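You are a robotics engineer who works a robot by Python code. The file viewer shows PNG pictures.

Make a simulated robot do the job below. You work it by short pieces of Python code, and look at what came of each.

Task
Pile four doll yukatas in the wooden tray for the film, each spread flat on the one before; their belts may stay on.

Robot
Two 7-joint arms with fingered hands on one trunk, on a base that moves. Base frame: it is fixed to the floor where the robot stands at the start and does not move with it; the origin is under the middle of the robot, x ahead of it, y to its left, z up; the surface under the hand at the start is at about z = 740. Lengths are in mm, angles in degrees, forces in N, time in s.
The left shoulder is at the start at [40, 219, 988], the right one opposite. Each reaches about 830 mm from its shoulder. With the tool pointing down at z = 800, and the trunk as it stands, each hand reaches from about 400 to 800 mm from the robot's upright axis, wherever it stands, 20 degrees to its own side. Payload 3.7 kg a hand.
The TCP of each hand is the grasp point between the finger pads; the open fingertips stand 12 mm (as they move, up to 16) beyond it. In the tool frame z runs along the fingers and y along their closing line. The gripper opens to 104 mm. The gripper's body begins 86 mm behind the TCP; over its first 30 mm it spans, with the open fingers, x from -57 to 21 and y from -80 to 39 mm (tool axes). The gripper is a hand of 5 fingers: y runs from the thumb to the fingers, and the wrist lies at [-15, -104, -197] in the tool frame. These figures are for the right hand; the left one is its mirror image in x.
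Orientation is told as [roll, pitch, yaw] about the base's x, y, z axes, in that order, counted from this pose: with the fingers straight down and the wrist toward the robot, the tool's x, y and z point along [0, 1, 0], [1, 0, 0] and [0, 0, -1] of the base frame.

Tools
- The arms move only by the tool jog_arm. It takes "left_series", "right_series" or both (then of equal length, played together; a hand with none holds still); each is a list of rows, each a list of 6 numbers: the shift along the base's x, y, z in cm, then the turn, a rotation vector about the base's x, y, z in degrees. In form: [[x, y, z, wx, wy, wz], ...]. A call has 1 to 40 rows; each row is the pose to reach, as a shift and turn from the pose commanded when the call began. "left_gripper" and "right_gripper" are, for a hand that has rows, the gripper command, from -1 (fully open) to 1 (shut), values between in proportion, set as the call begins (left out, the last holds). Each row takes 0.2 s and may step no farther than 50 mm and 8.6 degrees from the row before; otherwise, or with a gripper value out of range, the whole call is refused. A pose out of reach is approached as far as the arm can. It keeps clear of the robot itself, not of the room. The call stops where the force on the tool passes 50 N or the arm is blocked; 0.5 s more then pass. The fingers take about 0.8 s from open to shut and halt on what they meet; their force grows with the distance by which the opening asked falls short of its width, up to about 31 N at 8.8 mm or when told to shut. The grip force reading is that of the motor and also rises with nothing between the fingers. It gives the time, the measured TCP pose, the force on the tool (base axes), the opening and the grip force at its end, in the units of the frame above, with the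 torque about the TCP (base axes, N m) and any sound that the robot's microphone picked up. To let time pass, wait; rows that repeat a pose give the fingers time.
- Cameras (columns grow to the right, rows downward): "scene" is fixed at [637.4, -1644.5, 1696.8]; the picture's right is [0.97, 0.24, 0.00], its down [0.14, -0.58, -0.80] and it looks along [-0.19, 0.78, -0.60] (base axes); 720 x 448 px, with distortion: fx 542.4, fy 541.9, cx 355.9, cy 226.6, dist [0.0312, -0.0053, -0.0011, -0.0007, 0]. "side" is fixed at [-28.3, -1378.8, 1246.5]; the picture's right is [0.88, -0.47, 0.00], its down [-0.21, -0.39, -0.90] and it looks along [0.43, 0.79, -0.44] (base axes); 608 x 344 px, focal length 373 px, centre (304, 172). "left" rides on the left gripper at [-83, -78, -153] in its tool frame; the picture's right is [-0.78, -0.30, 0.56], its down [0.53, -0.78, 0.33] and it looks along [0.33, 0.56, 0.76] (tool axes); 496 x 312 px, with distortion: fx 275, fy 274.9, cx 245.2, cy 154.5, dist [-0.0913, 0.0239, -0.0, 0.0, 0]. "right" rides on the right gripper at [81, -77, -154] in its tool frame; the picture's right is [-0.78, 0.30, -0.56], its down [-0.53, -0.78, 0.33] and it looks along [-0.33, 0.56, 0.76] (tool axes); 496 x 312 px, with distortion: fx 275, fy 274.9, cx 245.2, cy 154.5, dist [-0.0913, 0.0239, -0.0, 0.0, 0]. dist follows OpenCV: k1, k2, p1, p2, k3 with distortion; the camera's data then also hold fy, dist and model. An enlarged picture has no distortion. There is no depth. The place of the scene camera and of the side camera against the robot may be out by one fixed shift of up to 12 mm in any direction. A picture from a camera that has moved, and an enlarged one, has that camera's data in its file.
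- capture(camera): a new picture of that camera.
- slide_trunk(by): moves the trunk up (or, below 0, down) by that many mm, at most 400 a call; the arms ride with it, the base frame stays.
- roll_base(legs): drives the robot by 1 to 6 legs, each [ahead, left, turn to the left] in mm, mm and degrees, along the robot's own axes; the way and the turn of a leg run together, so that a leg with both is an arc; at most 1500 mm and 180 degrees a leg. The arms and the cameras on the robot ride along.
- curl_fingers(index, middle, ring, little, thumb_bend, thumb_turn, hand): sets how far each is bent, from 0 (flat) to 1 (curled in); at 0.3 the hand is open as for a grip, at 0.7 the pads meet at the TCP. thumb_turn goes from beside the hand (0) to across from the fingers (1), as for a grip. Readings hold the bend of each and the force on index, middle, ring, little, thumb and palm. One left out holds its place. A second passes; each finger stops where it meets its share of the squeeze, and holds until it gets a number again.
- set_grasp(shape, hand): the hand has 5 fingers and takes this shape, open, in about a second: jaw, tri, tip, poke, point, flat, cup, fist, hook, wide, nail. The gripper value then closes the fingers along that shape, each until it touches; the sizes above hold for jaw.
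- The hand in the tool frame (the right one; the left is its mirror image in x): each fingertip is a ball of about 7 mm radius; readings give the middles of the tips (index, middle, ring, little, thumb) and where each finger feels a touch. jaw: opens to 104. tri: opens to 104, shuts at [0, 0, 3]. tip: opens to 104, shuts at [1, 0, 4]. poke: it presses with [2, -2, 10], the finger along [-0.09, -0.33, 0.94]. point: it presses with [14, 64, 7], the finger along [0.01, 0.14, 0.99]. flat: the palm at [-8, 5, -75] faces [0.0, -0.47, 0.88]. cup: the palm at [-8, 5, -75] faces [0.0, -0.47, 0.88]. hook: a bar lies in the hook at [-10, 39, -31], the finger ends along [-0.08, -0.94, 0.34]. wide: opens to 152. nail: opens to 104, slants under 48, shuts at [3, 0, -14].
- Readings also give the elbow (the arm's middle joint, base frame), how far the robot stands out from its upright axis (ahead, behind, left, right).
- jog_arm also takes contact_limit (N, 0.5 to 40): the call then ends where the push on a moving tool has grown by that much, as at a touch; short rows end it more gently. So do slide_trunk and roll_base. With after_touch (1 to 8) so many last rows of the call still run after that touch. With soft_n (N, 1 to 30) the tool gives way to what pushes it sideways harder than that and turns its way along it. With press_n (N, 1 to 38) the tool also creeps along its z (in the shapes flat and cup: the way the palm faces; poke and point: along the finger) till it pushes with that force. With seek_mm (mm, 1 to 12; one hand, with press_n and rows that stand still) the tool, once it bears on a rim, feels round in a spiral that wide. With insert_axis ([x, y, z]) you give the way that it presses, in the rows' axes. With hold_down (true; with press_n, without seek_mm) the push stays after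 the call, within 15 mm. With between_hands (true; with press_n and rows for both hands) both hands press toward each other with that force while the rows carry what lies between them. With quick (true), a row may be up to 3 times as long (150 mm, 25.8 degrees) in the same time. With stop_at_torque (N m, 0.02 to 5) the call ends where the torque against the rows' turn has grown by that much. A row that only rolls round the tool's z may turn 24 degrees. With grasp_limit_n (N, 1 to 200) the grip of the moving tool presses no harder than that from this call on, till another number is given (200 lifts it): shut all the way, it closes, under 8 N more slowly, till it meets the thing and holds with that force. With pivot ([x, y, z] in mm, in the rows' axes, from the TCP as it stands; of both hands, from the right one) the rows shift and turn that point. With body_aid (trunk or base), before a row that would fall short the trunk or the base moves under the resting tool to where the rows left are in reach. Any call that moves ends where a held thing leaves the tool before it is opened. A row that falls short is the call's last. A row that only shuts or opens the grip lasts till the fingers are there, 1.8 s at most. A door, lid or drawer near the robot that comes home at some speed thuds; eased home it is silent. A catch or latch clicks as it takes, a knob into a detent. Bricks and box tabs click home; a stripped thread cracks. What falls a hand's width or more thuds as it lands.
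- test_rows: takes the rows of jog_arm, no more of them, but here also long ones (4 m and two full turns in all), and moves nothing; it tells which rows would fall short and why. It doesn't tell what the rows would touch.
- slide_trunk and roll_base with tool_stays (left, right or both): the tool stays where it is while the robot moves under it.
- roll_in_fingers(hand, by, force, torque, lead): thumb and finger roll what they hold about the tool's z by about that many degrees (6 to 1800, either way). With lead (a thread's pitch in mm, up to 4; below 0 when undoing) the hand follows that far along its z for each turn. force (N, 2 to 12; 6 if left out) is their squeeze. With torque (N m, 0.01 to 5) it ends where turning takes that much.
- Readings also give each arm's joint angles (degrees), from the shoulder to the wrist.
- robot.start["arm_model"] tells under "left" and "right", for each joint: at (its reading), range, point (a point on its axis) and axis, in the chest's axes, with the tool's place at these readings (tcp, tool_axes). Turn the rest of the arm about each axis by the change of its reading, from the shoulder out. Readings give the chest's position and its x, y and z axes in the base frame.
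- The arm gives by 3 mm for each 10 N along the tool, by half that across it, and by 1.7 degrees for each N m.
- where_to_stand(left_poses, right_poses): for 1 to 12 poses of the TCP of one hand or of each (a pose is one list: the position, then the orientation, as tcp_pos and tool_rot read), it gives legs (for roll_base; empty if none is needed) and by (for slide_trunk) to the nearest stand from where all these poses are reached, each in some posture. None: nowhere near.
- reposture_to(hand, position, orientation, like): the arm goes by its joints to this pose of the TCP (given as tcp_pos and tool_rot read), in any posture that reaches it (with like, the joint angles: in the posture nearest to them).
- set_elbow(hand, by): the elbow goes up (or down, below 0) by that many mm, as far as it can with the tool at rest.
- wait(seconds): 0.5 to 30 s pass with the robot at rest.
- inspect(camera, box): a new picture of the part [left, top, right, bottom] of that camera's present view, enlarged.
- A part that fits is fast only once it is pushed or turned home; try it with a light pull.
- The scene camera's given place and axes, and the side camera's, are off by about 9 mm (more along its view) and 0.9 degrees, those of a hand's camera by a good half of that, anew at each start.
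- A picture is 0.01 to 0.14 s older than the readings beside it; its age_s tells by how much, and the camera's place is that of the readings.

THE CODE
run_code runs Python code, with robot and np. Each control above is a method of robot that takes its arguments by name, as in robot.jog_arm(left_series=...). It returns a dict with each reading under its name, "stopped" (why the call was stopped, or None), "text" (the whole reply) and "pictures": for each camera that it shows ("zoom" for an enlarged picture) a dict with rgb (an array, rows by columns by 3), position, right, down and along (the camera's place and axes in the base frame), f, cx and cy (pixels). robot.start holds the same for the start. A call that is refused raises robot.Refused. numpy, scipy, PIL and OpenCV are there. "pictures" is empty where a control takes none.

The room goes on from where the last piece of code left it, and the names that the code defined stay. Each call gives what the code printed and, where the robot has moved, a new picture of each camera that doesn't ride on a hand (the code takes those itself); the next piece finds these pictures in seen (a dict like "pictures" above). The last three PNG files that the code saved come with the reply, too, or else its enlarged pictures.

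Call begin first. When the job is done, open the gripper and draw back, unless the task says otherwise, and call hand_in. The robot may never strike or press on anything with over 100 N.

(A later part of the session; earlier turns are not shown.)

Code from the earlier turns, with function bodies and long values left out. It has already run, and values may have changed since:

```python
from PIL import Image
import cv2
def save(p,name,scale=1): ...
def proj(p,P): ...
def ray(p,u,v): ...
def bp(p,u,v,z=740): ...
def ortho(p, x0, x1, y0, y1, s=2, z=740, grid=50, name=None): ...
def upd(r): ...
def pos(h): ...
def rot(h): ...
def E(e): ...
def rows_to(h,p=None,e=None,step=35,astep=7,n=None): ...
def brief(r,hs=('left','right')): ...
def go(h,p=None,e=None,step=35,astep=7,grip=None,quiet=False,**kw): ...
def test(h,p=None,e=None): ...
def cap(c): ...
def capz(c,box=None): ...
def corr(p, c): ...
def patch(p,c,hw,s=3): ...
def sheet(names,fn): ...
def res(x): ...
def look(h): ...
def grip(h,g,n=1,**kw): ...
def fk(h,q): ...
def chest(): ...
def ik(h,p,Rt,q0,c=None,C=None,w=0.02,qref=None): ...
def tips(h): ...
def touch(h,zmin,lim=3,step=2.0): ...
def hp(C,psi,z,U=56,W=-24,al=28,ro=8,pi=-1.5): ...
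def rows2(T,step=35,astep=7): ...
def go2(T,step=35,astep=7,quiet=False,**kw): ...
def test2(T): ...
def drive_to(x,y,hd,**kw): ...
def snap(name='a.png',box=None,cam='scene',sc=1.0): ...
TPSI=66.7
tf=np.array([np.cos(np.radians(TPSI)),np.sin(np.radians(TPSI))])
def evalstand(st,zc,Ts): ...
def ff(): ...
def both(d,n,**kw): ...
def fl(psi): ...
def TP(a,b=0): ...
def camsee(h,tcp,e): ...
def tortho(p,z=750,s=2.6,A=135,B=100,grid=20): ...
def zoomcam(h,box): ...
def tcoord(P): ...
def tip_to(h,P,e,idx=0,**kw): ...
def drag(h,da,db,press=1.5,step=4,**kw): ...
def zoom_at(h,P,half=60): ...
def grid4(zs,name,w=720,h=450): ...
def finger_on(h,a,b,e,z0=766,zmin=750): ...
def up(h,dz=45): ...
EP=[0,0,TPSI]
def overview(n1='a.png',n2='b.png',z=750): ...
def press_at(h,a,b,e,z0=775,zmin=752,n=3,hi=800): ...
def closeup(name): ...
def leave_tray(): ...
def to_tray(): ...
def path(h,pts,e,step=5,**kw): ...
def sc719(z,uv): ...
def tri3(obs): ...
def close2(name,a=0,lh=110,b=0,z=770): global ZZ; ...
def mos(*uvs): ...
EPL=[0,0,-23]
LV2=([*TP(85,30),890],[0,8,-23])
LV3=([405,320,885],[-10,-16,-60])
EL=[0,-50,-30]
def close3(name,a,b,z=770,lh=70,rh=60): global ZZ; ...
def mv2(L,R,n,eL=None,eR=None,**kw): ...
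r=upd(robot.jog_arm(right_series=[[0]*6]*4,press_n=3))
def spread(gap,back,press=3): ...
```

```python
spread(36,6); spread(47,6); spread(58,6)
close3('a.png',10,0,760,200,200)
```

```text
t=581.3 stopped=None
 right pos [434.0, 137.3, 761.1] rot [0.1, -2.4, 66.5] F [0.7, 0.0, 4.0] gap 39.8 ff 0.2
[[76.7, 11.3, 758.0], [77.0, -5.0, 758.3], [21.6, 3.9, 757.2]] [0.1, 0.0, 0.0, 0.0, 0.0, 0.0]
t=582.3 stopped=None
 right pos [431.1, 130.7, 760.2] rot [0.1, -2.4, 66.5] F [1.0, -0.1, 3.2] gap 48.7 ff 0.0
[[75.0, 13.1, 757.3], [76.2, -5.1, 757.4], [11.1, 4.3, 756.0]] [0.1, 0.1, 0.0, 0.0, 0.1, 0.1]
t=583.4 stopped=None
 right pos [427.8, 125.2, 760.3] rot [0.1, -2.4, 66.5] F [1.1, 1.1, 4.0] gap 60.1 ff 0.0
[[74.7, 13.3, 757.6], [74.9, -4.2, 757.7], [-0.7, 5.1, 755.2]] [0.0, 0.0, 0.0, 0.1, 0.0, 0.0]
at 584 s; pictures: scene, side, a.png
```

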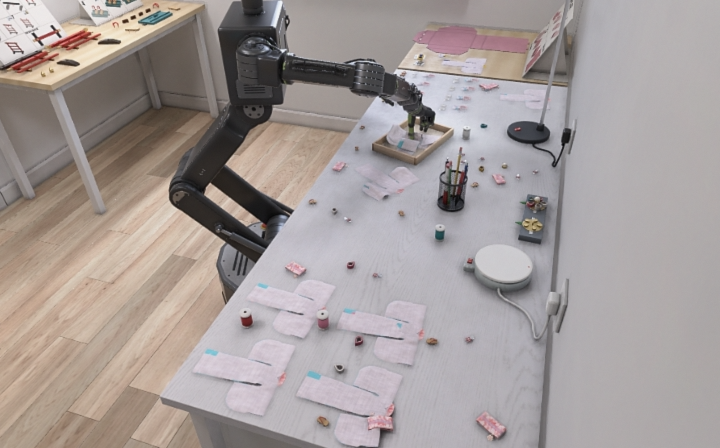

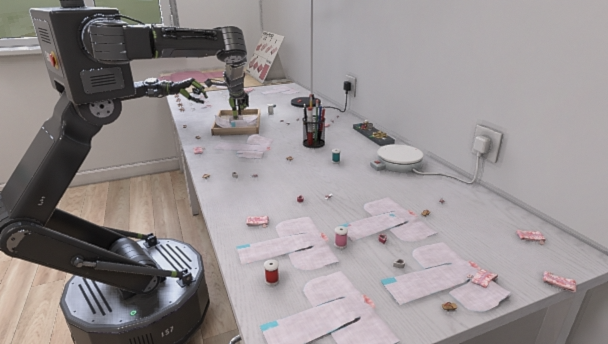

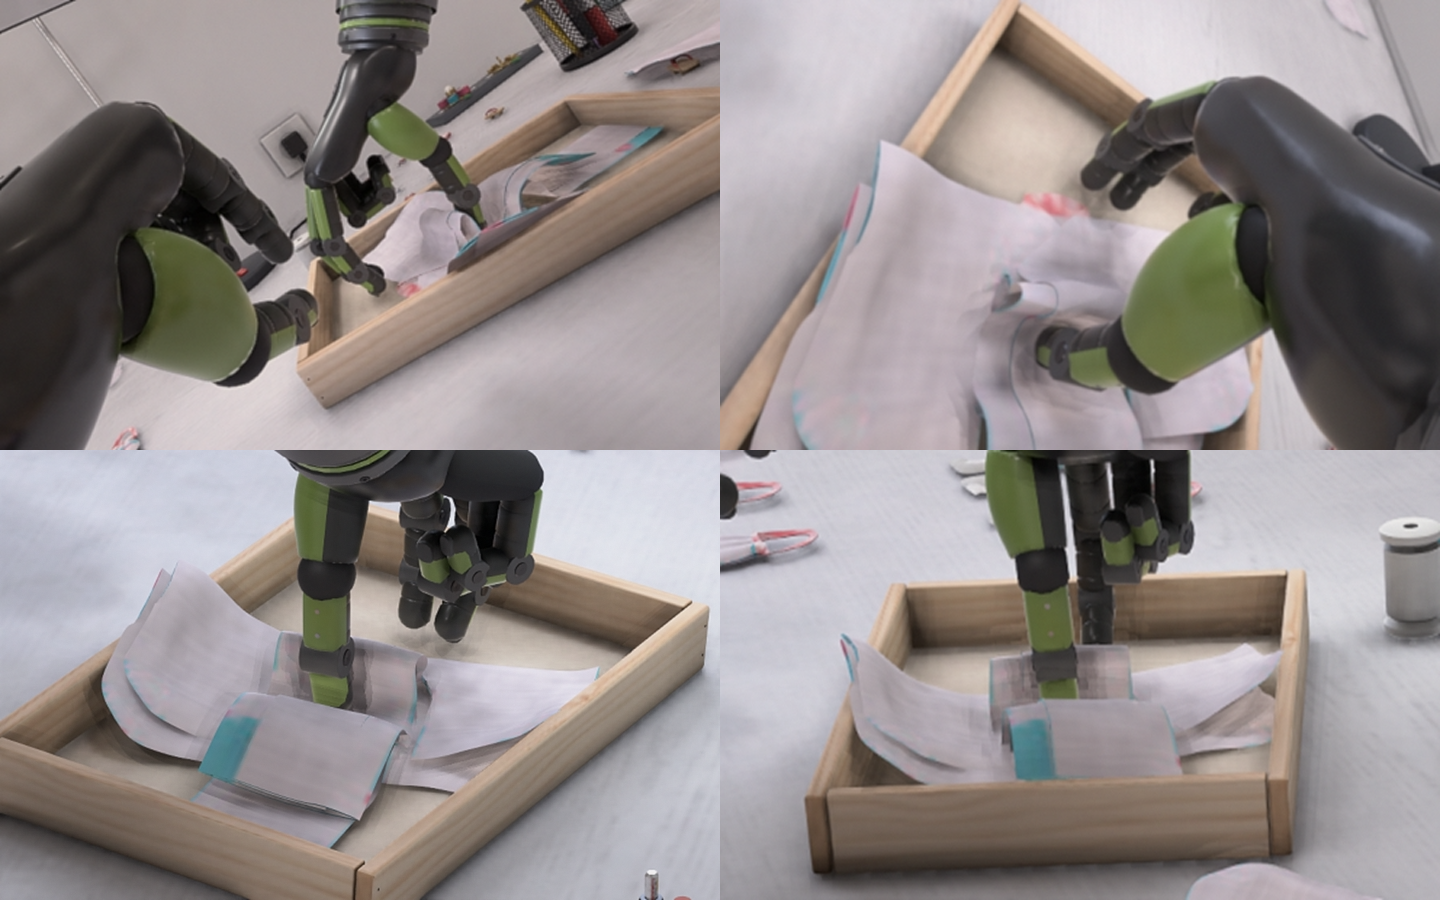

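```python
tt=tips('right')[4]-pos('right')
rv=(E([0,-12,TPSI])*rot('right').inv()).as_rotvec(degrees=True)
rows=[[0,0,0,*[float(v) for v in rv*i/4]] for i in range(1,5)]
r=upd(robot.jog_arm(right_series=rows,pivot=[float(v) for v in tt])); brief(r,('right',)); print(tcoord(tips('right'))[[0,1,4]].tolist())
r=upd(robot.jog_arm(right_series=[[0]*6]*3,press_n=3)); brief(r,('right',))
r=drag('right',18,0,press=3,step=3)
close3('a.png',10,0,760,200,200)
```

```text
t=584.7 stopped=None
 right pos [426.5, 123.3, 767.1] rot [-0.3, -11.5, 66.9] F [-0.3, -0.4, 2.9] gap 57.0 ff 0.0
[[72.4, 13.9, 770.1], [72.7, -3.6, 770.4], [0.2, 4.9, 756.9]]
t=585.7 stopped=None
 right pos [426.6, 123.6, 767.6] rot [-0.2, -11.5, 66.9] F [0.0, 0.0, 4.5] gap 58.2 ff 0.1
t=587.7 stopped=None
 right pos [433.8, 141.1, 766.9] rot [-0.2, -11.6, 66.9] F [-1.0, -0.1, 1.1] gap 58.4 ff 0.1
[[91.6, 14.3, 770.0], [20.0, 5.2, 756.7]]
at 588 s; pictures: scene, side, a.png
```

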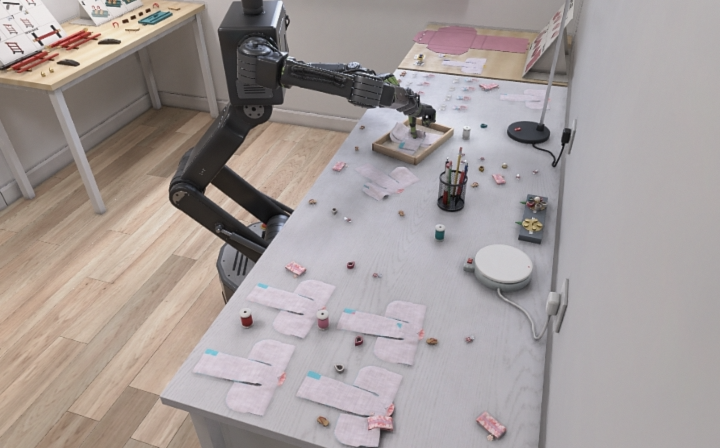

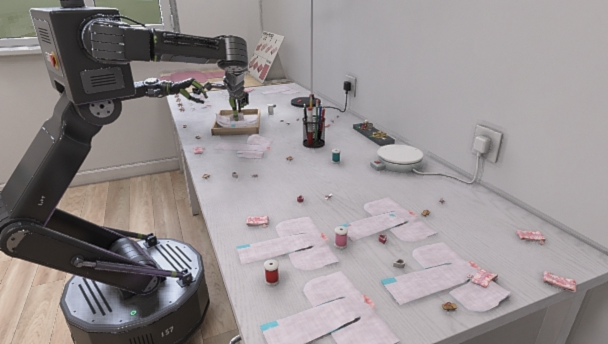

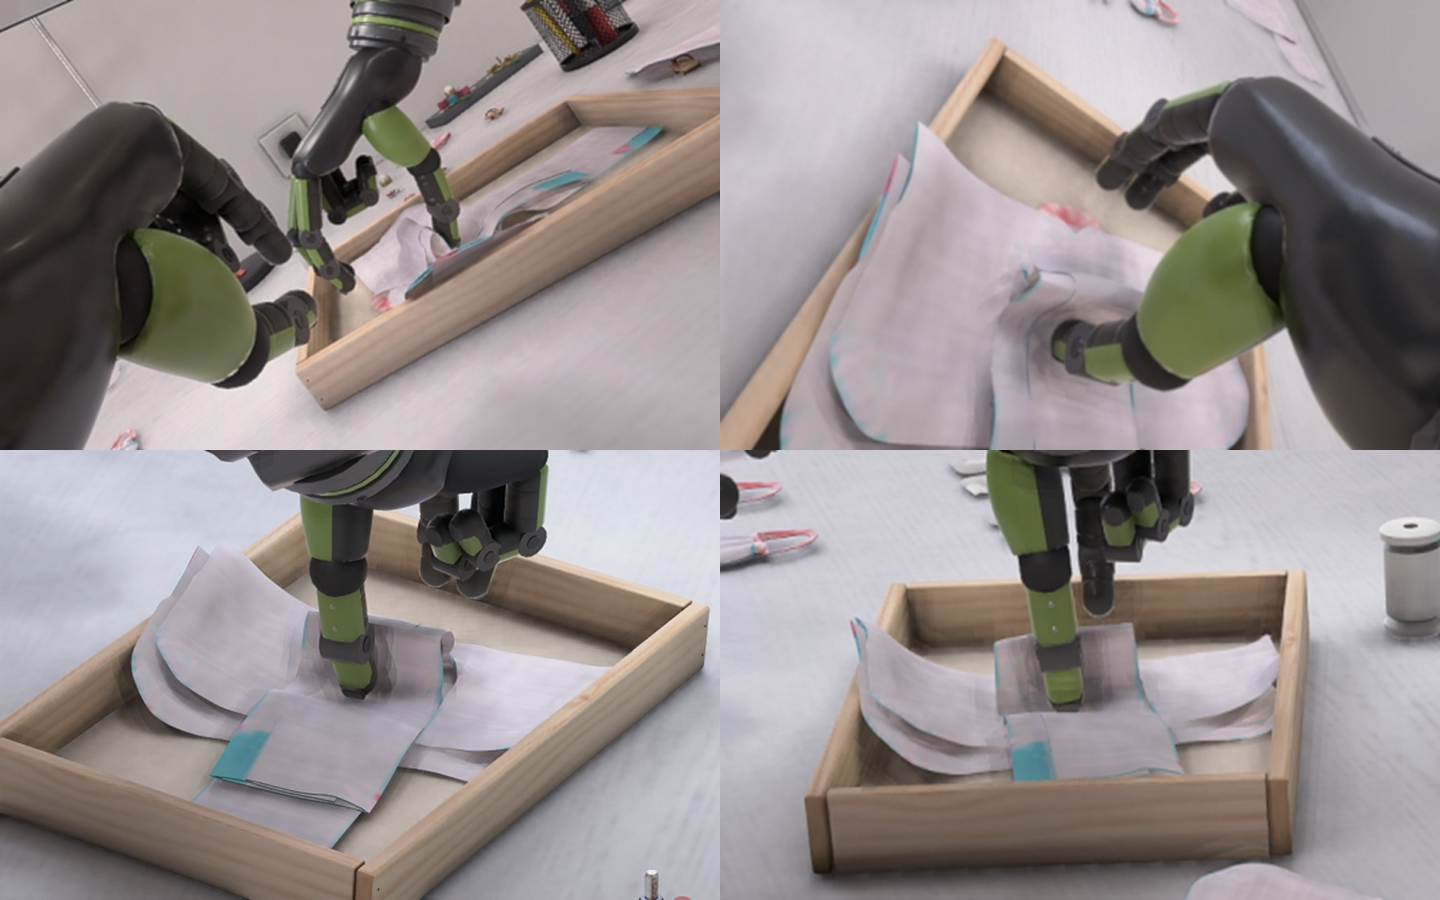

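```python
spread(47,-5); spread(36,-5)
r=go('left',[330,290,870],[-5,-35,-45],step=25,astep=5,quiet=True)
r=upd(robot.set_grasp(shape='poke',hand='left'))
r=go('left',*LV3,step=25,astep=5)
close3('a.png',10,0,760,150,200)
```

```text
t=588.8 stopped=None
 right pos [437.3, 144.9, 766.2] rot [-0.4, -11.7, 66.8] F [0.0, 0.7, 0.5] gap 46.1 ff 0.1
[[90.5, 12.2, 767.8], [91.1, -4.9, 769.3], [31.2, 3.5, 757.3]] [0.0, 0.0, 0.1, 0.0, 0.0, 0.1]
t=590.0 stopped=None
 right pos [438.2, 148.5, 765.1] rot [-0.3, -11.8, 66.9] F [-0.5, 0.1, 1.6] gap 36.8 ff 0.0
[[89.5, 14.1, 766.0], [89.6, -5.2, 765.1], [40.1, 3.7, 756.3]] [0.1, 0.0, 0.1, 0.1, 0.0, 0.0]
t=594.9 stopped=None
 left pos [407.0, 318.0, 885.3] rot [-10.0, -15.9, -60.1] F [-0.7, 0.6, 0.6] gap 0.0 ff 0.1
at 595 s; pictures: scene, side, a.png
```

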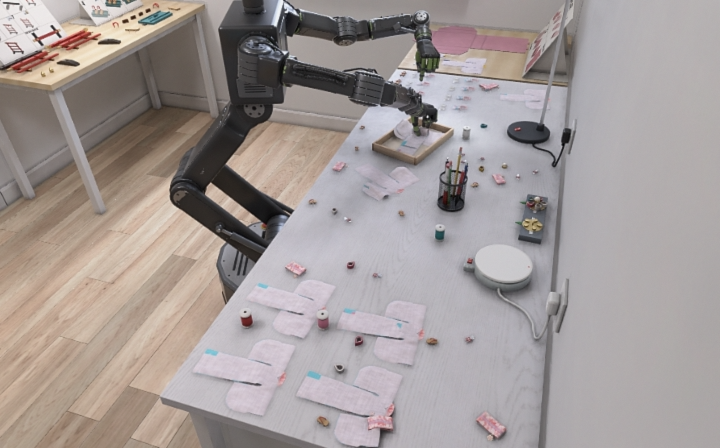

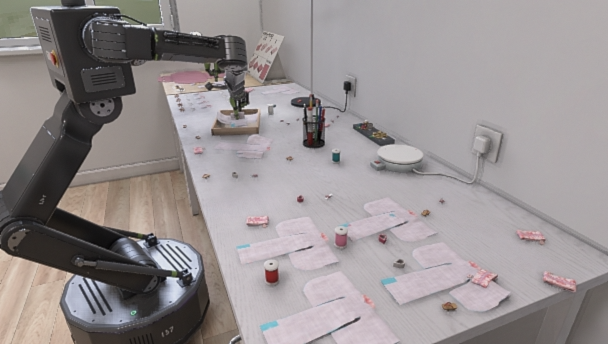

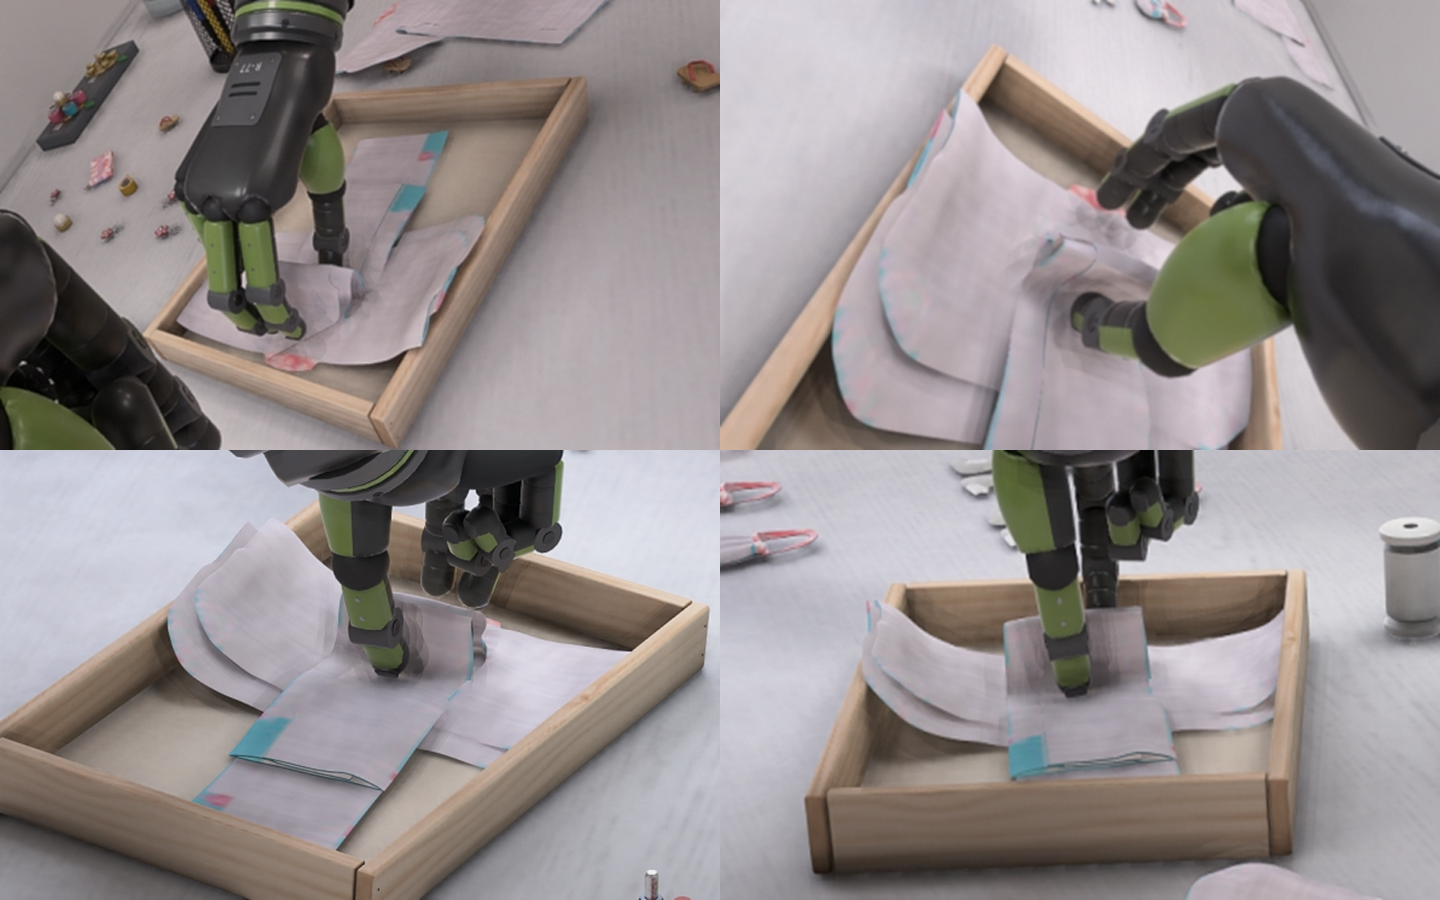

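```python
r=path('right',[pos('right')+[0,0,45]],[0,-8,TPSI],step=8)
r=go('right',[*TP(-60,-20),860],EP,step=25,quiet=True)
r=upd(robot.set_grasp(shape='poke',hand='right'))
r=go('right',[*TP(-110,-60),870],EP,step=25,quiet=True)
r=go('left',*LV2,step=25,astep=6)
p=look('left'); im=tortho(p,750)
z=robot.inspect(camera='scene',box=[365,110,465,172])['pictures']['zoom']
def topview(name='a.png',z=750):
    p=look('left'); im=tortho(p,z,s=3.2)
    z3=np.asarray(robot.inspect(camera='scene',box=[365,110,465,172])['pictures']['zoom']['rgb']).astype(np.uint8)
    z4=np.asarray(robot.inspect(camera='side',box=[204,100,270,138])['pictures']['zoom']['rgb']).astype(np.uint8)
    H=im.shape[0]; rt=np.vstack([cv2.resize(z3,(720,H//2),interpolation=cv2.INTER_CUBIC),cv2.resize(z4,(720,H-H//2),interpolation=cv2.INTER_CUBIC)])
    Image.fromarray(np.hstack([im,rt])).save(name); return p
p=topview()
```

```text
t=596.5 stopped=None
 right pos [440.2, 148.5, 809.0] rot [0.2, -8.2, 66.7] F [-0.1, 0.1, 0.1] gap 36.8 ff 0.1
 tray coords [ 64.7   2.6 809. ]
t=603.7 stopped=None
 left pos [420.3, 178.2, 892.1] rot [-0.1, 8.0, -23.0] F [0.2, 0.8, 0.5] gap 0.0 ff 0.0
at 604 s; pictures: scene, side, a.png
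```

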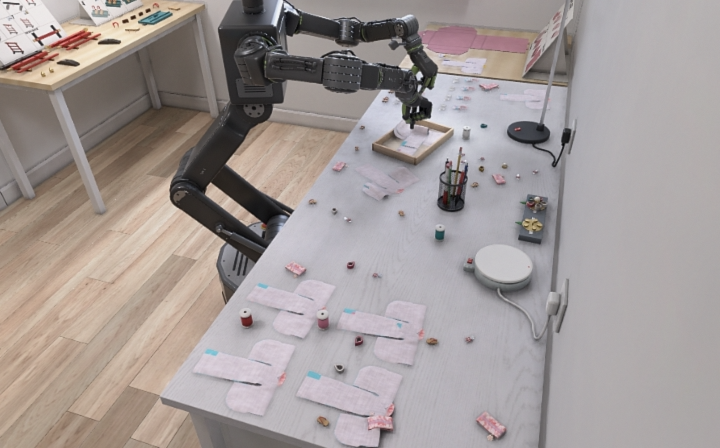

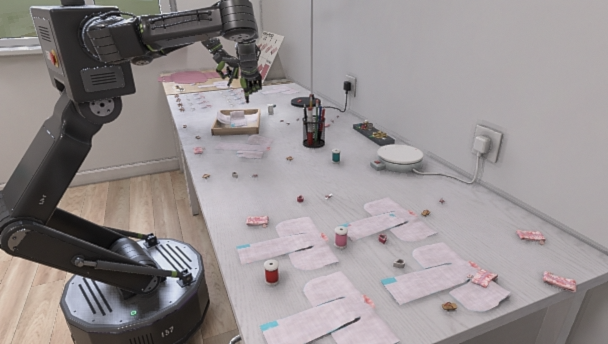

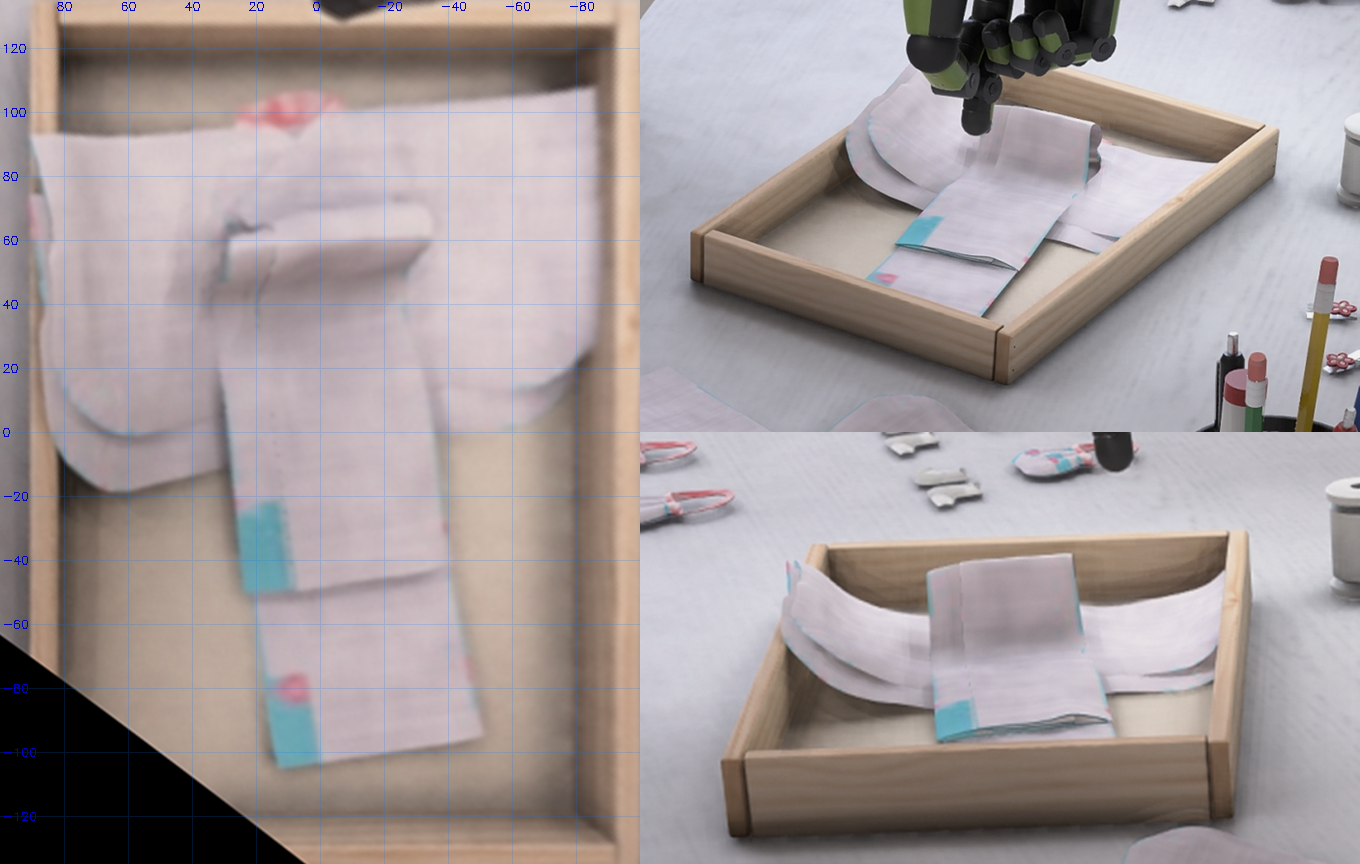

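```python
finger_on('left',83,5,EPL,z0=768,zmin=750)
r=upd(robot.jog_arm(left_series=[[0]*6]*5,press_n=6,hold_down=True)); brief(r,('left',)); print(tcoord(tips('left'))[[0,4]].tolist())
finger_on('right',-28,-6,EP,z0=768,zmin=750)
r=drag('right',-20,-2,press=1.5,step=3)
close3('a.png',10,0,760,200,200)
```

```text
t=610.8 stopped=stopped in row 14 (left hand): the force on the tool changed by as much as was asked; the commanded pose now lies on the row's line, as far along as the tool got
 left pos [447.1, 169.4, 757.8] rot [0.1, 0.0, -23.0] F [-0.4, -0.3, 1.9] gap 0.0 ff 0.1
[0.0, 0.1, 0.1, 0.0, 0.1, 0.1] [[446.6, 166.6, 755.1], [442.2, 165.2, 799.4]]
on [ 83.9   3.9 755.1]
t=612.3 stopped=None
 left pos [446.0, 170.2, 753.9] rot [0.1, -0.1, -23.0] F [1.2, -0.2, 1.7] gap 0.0 ff 0.0
[[82.7, 14.5, 754.1], [81.2, 8.8, 795.5]]
t=619.3 stopped=stopped in row 15 (right hand): the force on the tool changed by as much as was asked; the commanded pose now lies on the row's line, as far along as the tool got
 right pos [415.0, 59.4, 758.3] rot [-0.1, 0.1, 66.5] F [0.2, -0.1, 2.0] gap 0.1 ff 0.0
[0.1, 0.0, 0.0, 0.0, 0.0, 0.1] [[412.6, 59.7, 754.9], [407.8, 59.2, 799.0]]
on [-27.8  -7.2 754.9]
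t=621.5 stopped=None
 right pos [409.3, 40.6, 757.2] rot [-0.1, 0.1, 66.5] F [1.0, 0.3, -0.5] gap 0.1 ff 0.1
[[-47.3, -9.4, 753.8], [-49.6, -5.1, 797.9]]
at 621 s; pictures: scene, side, a.png
```

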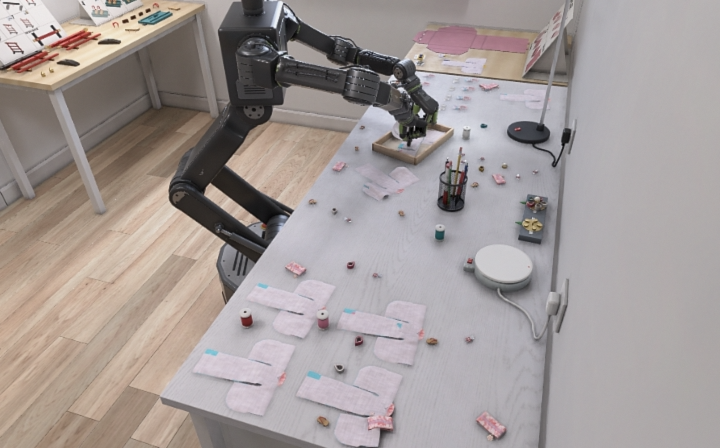

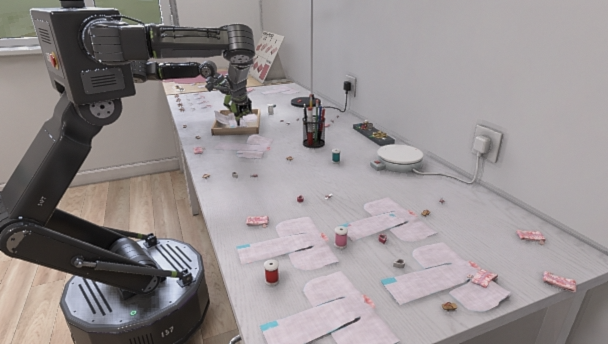

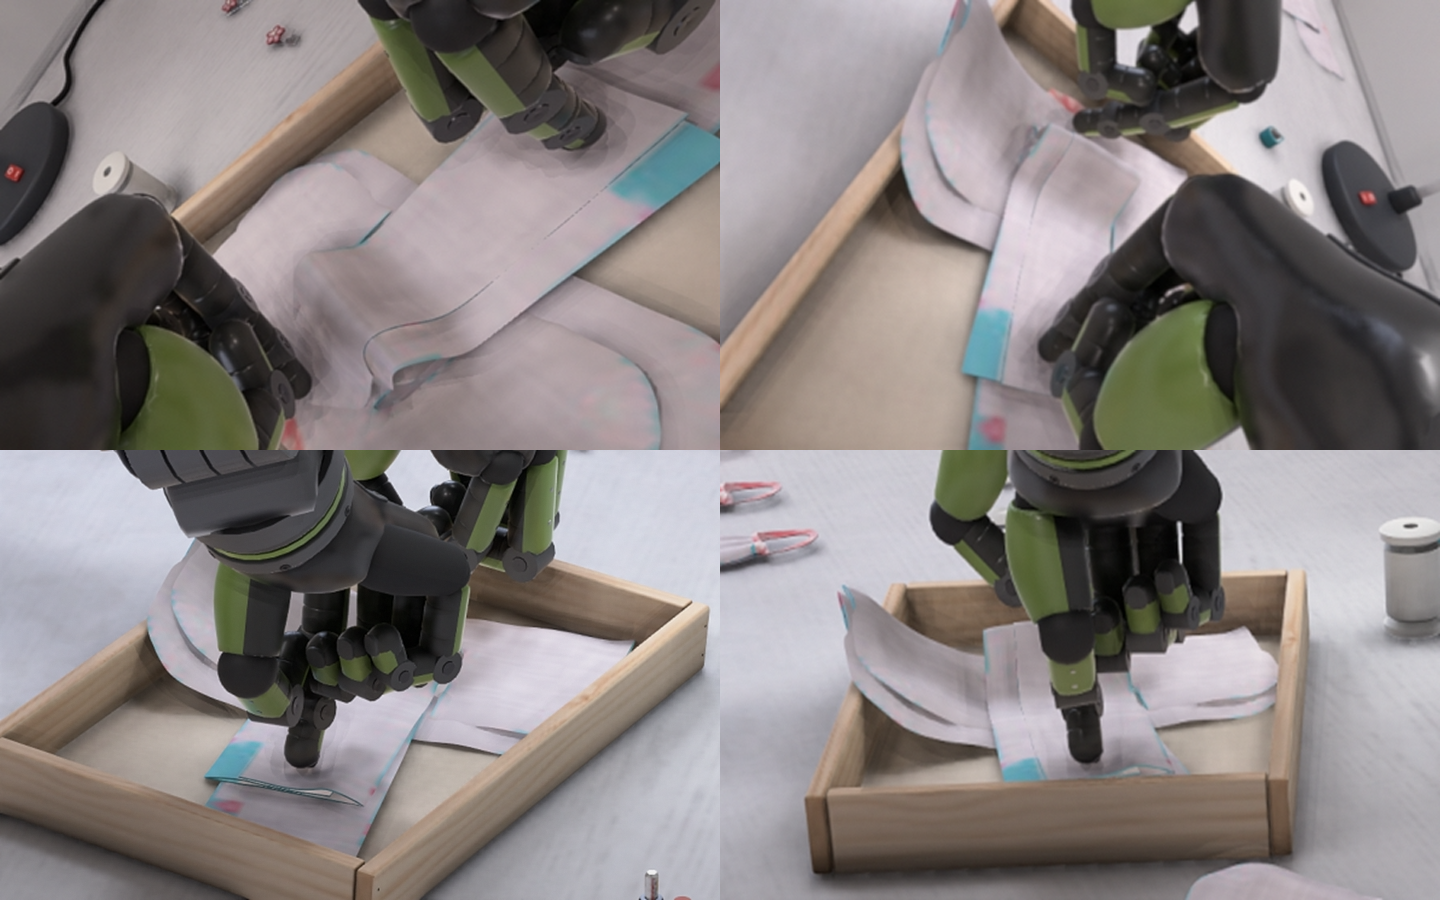

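```python
r=upd(robot.wait(seconds=0.5)); brief(r); print(tcoord(tips('left'))[[0]].tolist(), r['left_bend'])
up('right',10)
tip_to('right',[*TP(-22,-3),762],EP,step=8,quiet=True)
off=pos('right')[2]-tips('right')[0][2]
r=touch('right',750+off,lim=1.5,step=1.2); print('on',tcoord(tips('right'))[0])
close3('b.png',-20,0,760,120,200)
r=drag('right',-20,-2,press=1.5,step=2)
brief(r); print(tcoord(tips('left'))[[0]].tolist())
close3('a.png',-20,0,760,120,200)
```

```text
t=622.0 stopped=None
 left pos [444.6, 172.0, 753.0] rot [0.0, 0.0, -22.9] F [-1.7, 0.0, 5.7] gap 0.0 ff 0.1
 right pos [409.1, 40.6, 757.3] rot [-0.1, 0.1, 66.5] F [0.4, 0.1, 0.0] gap 0.1 ff 0.1
[[83.7, 16.1, 755.3]] [0.75, 0.93, 0.95, 0.96, 1.0, 1.0]
t=626.3 stopped=stopped in row 9 (right hand): the force on the tool changed by as much as was asked; the commanded pose now lies on the row's line, as far along as the tool got
 right pos [412.7, 66.1, 758.2] rot [-0.1, 0.1, 66.5] F [-0.8, -0.2, 1.5] gap 0.1 ff 0.1
[0.1, 0.0, 0.0, 0.0, 0.1, 0.0] [[410.3, 66.4, 754.8], [405.5, 65.9, 798.9]]
on [-22.5  -2.4 754.8]
t=629.4 stopped=None
 right pos [406.1, 47.3, 757.4] rot [-0.1, 0.0, 66.5] F [-0.5, 1.0, 2.2] gap 0.1 ff 0.1
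[[-42.4, -3.8, 754.0], [-44.8, 0.5, 798.1]]
t=629.4 stopped=None
 left pos [445.3, 172.2, 753.6] rot [0.0, -0.1, -22.9] F [0.6, -1.4, 5.3] gap 0.0 ff 0.1
 right pos [406.1, 47.3, 757.4] rot [-0.1, 0.0, 66.5] F [-0.5, 1.0, 2.2] gap 0.1 ff 0.1
[[84.5, 14.9, 754.8]]
at 629 s; pictures: scene, side, b.png, a.png
```

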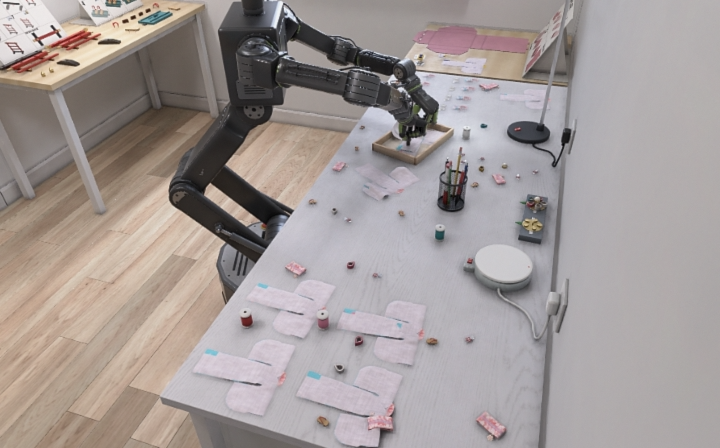

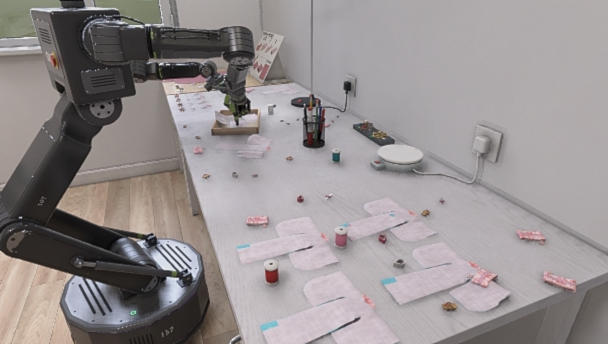

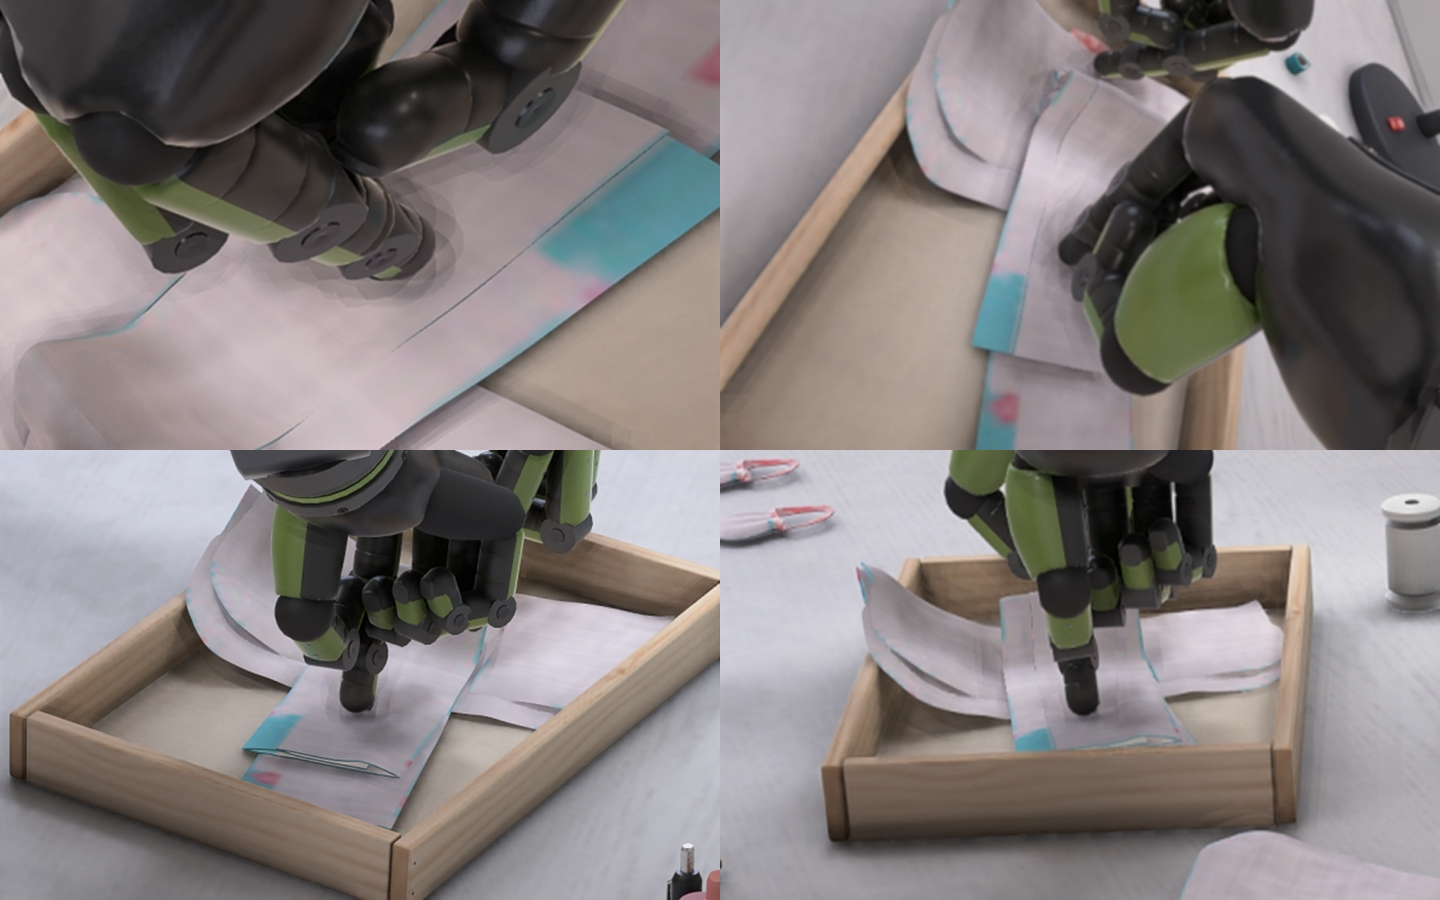

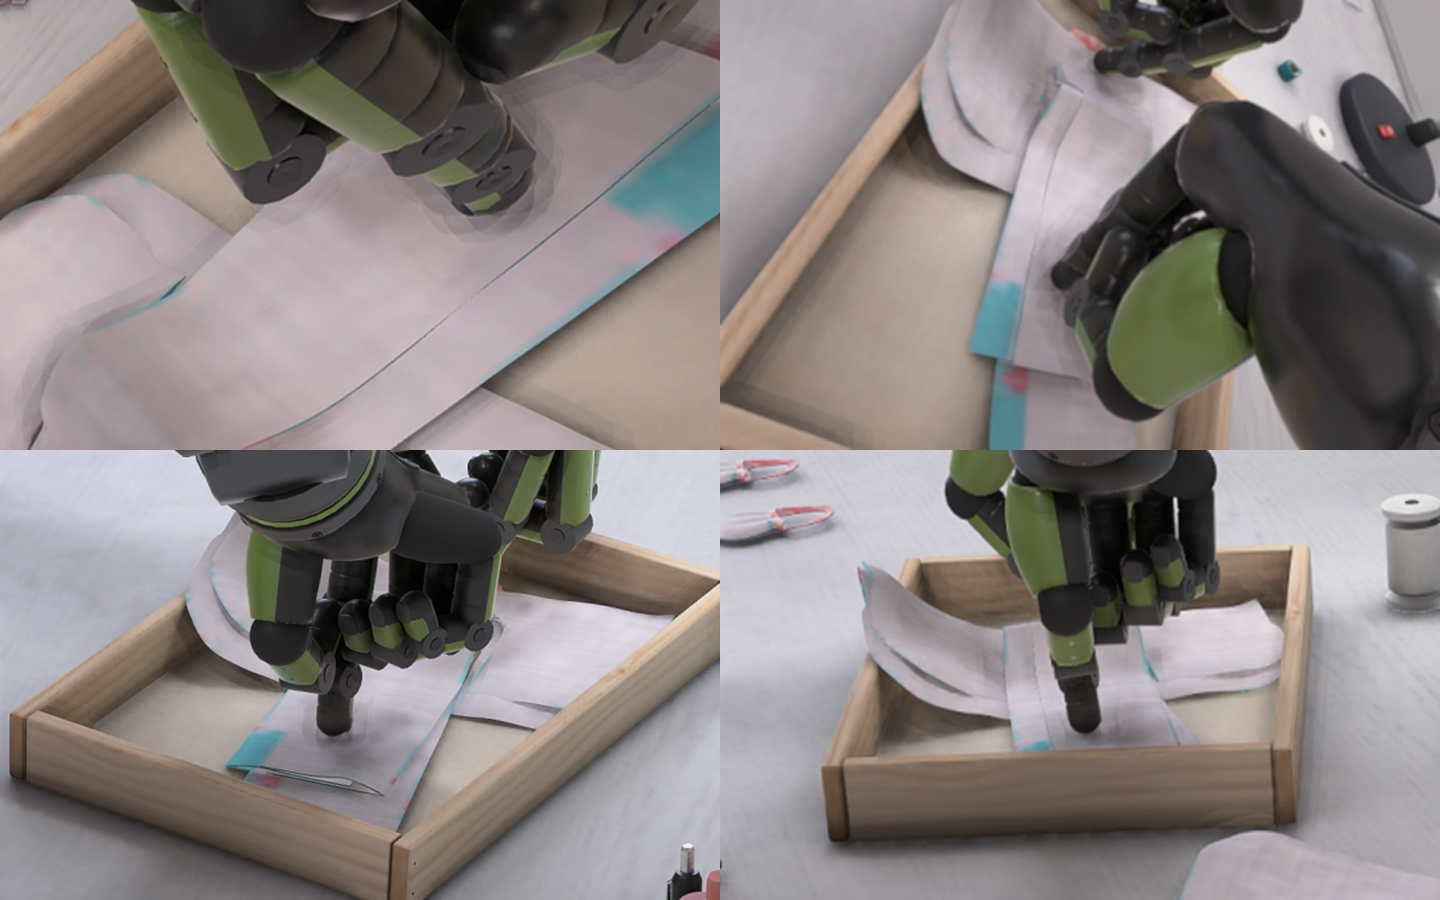

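```python
r=drag('right',-20,-5,press=1.5,step=2)
brief(r); print(tcoord(tips('left'))[[0]].tolist())
close3('a.png',0,0,760,220,200)
```

```text
t=632.5 stopped=None
 right pos [403.8, 28.5, 757.8] rot [-0.1, 0.1, 66.5] F [0.3, -0.1, 0.2] gap 0.1 ff 0.0
[[-58.3, -9.7, 754.3], [-62.9, -4.8, 798.5]]
t=632.5 stopped=None
 left pos [445.1, 172.2, 754.0] rot [0.0, -0.1, -22.9] F [-0.9, -0.6, 6.8] gap 0.0 ff 0.1
 right pos [403.8, 28.5, 757.8] rot [-0.1, 0.1, 66.5] F [0.3, -0.1, 0.2] gap 0.1 ff 0.0
[[84.4, 15.1, 755.2]]
at 632 s; pictures: scene, side, a.png
```

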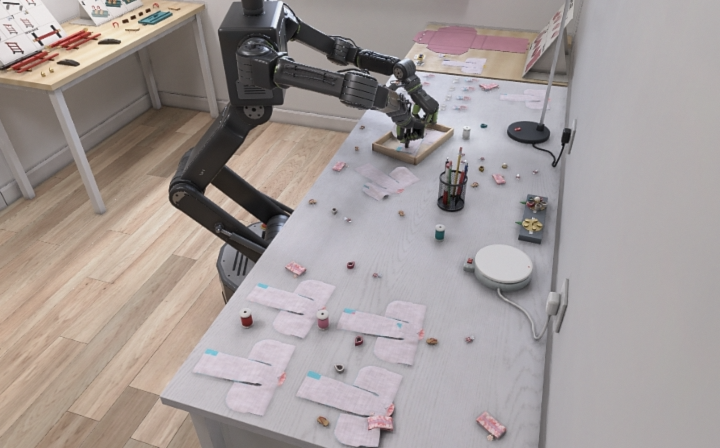

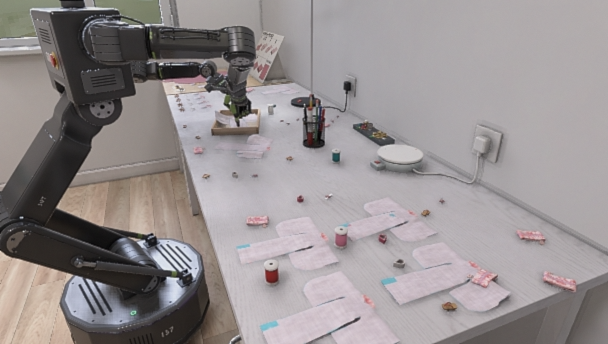

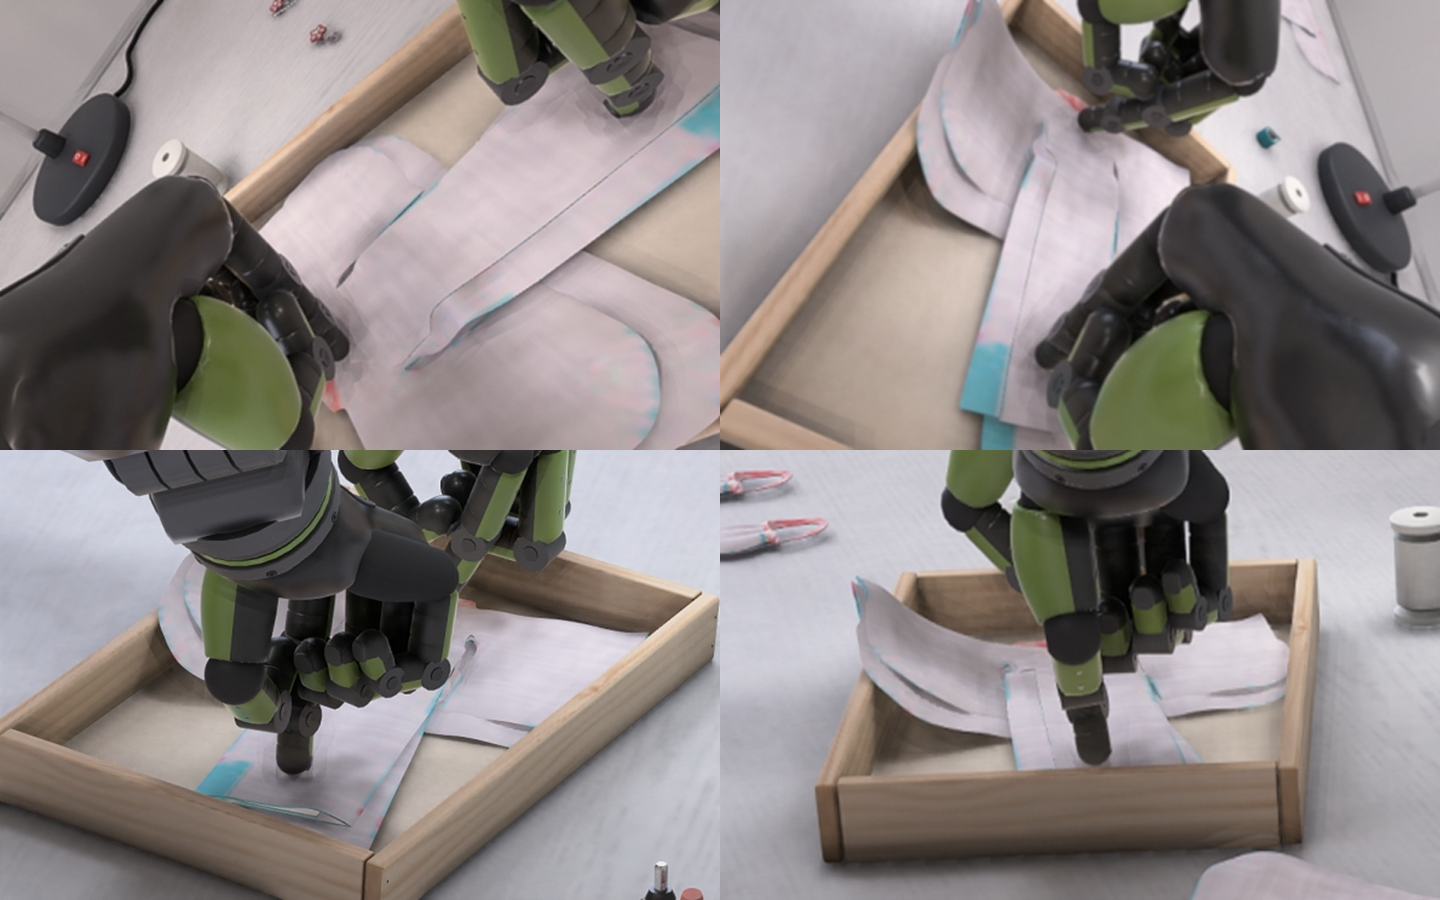

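```python
r=drag('right',-14,-2,press=1.8,step=2)
up('right',60)
r=go('right',[*TP(-110,-60),870],EP,step=25,quiet=True)
r=drag('left',0,-13,press=2.5,step=2)
up('left',60)
r=go('left',*LV2,step=25,astep=6)
p=topview()
```

```text
t=634.8 stopped=None
 right pos [399.3, 13.9, 758.7] rot [-0.1, 0.0, 66.5] F [0.3, 0.3, 0.9] gap 0.1 ff 0.1
[[-72.6, -10.6, 755.1], [-78.1, -6.5, 799.4]]
t=639.9 stopped=None
 left pos [456.7, 166.5, 752.9] rot [0.1, 0.0, -22.9] F [-2.2, 0.5, 3.0] gap 0.0 ff 0.0
[[83.3, 2.9, 754.7], [81.7, -2.4, 793.9]]
t=642.9 stopped=None
 left pos [424.0, 177.0, 888.2] rot [-0.3, 7.9, -23.4] F [-0.3, 0.2, -0.2] gap 0.0 ff 0.1
at 643 s; pictures: scene, side, a.png
```

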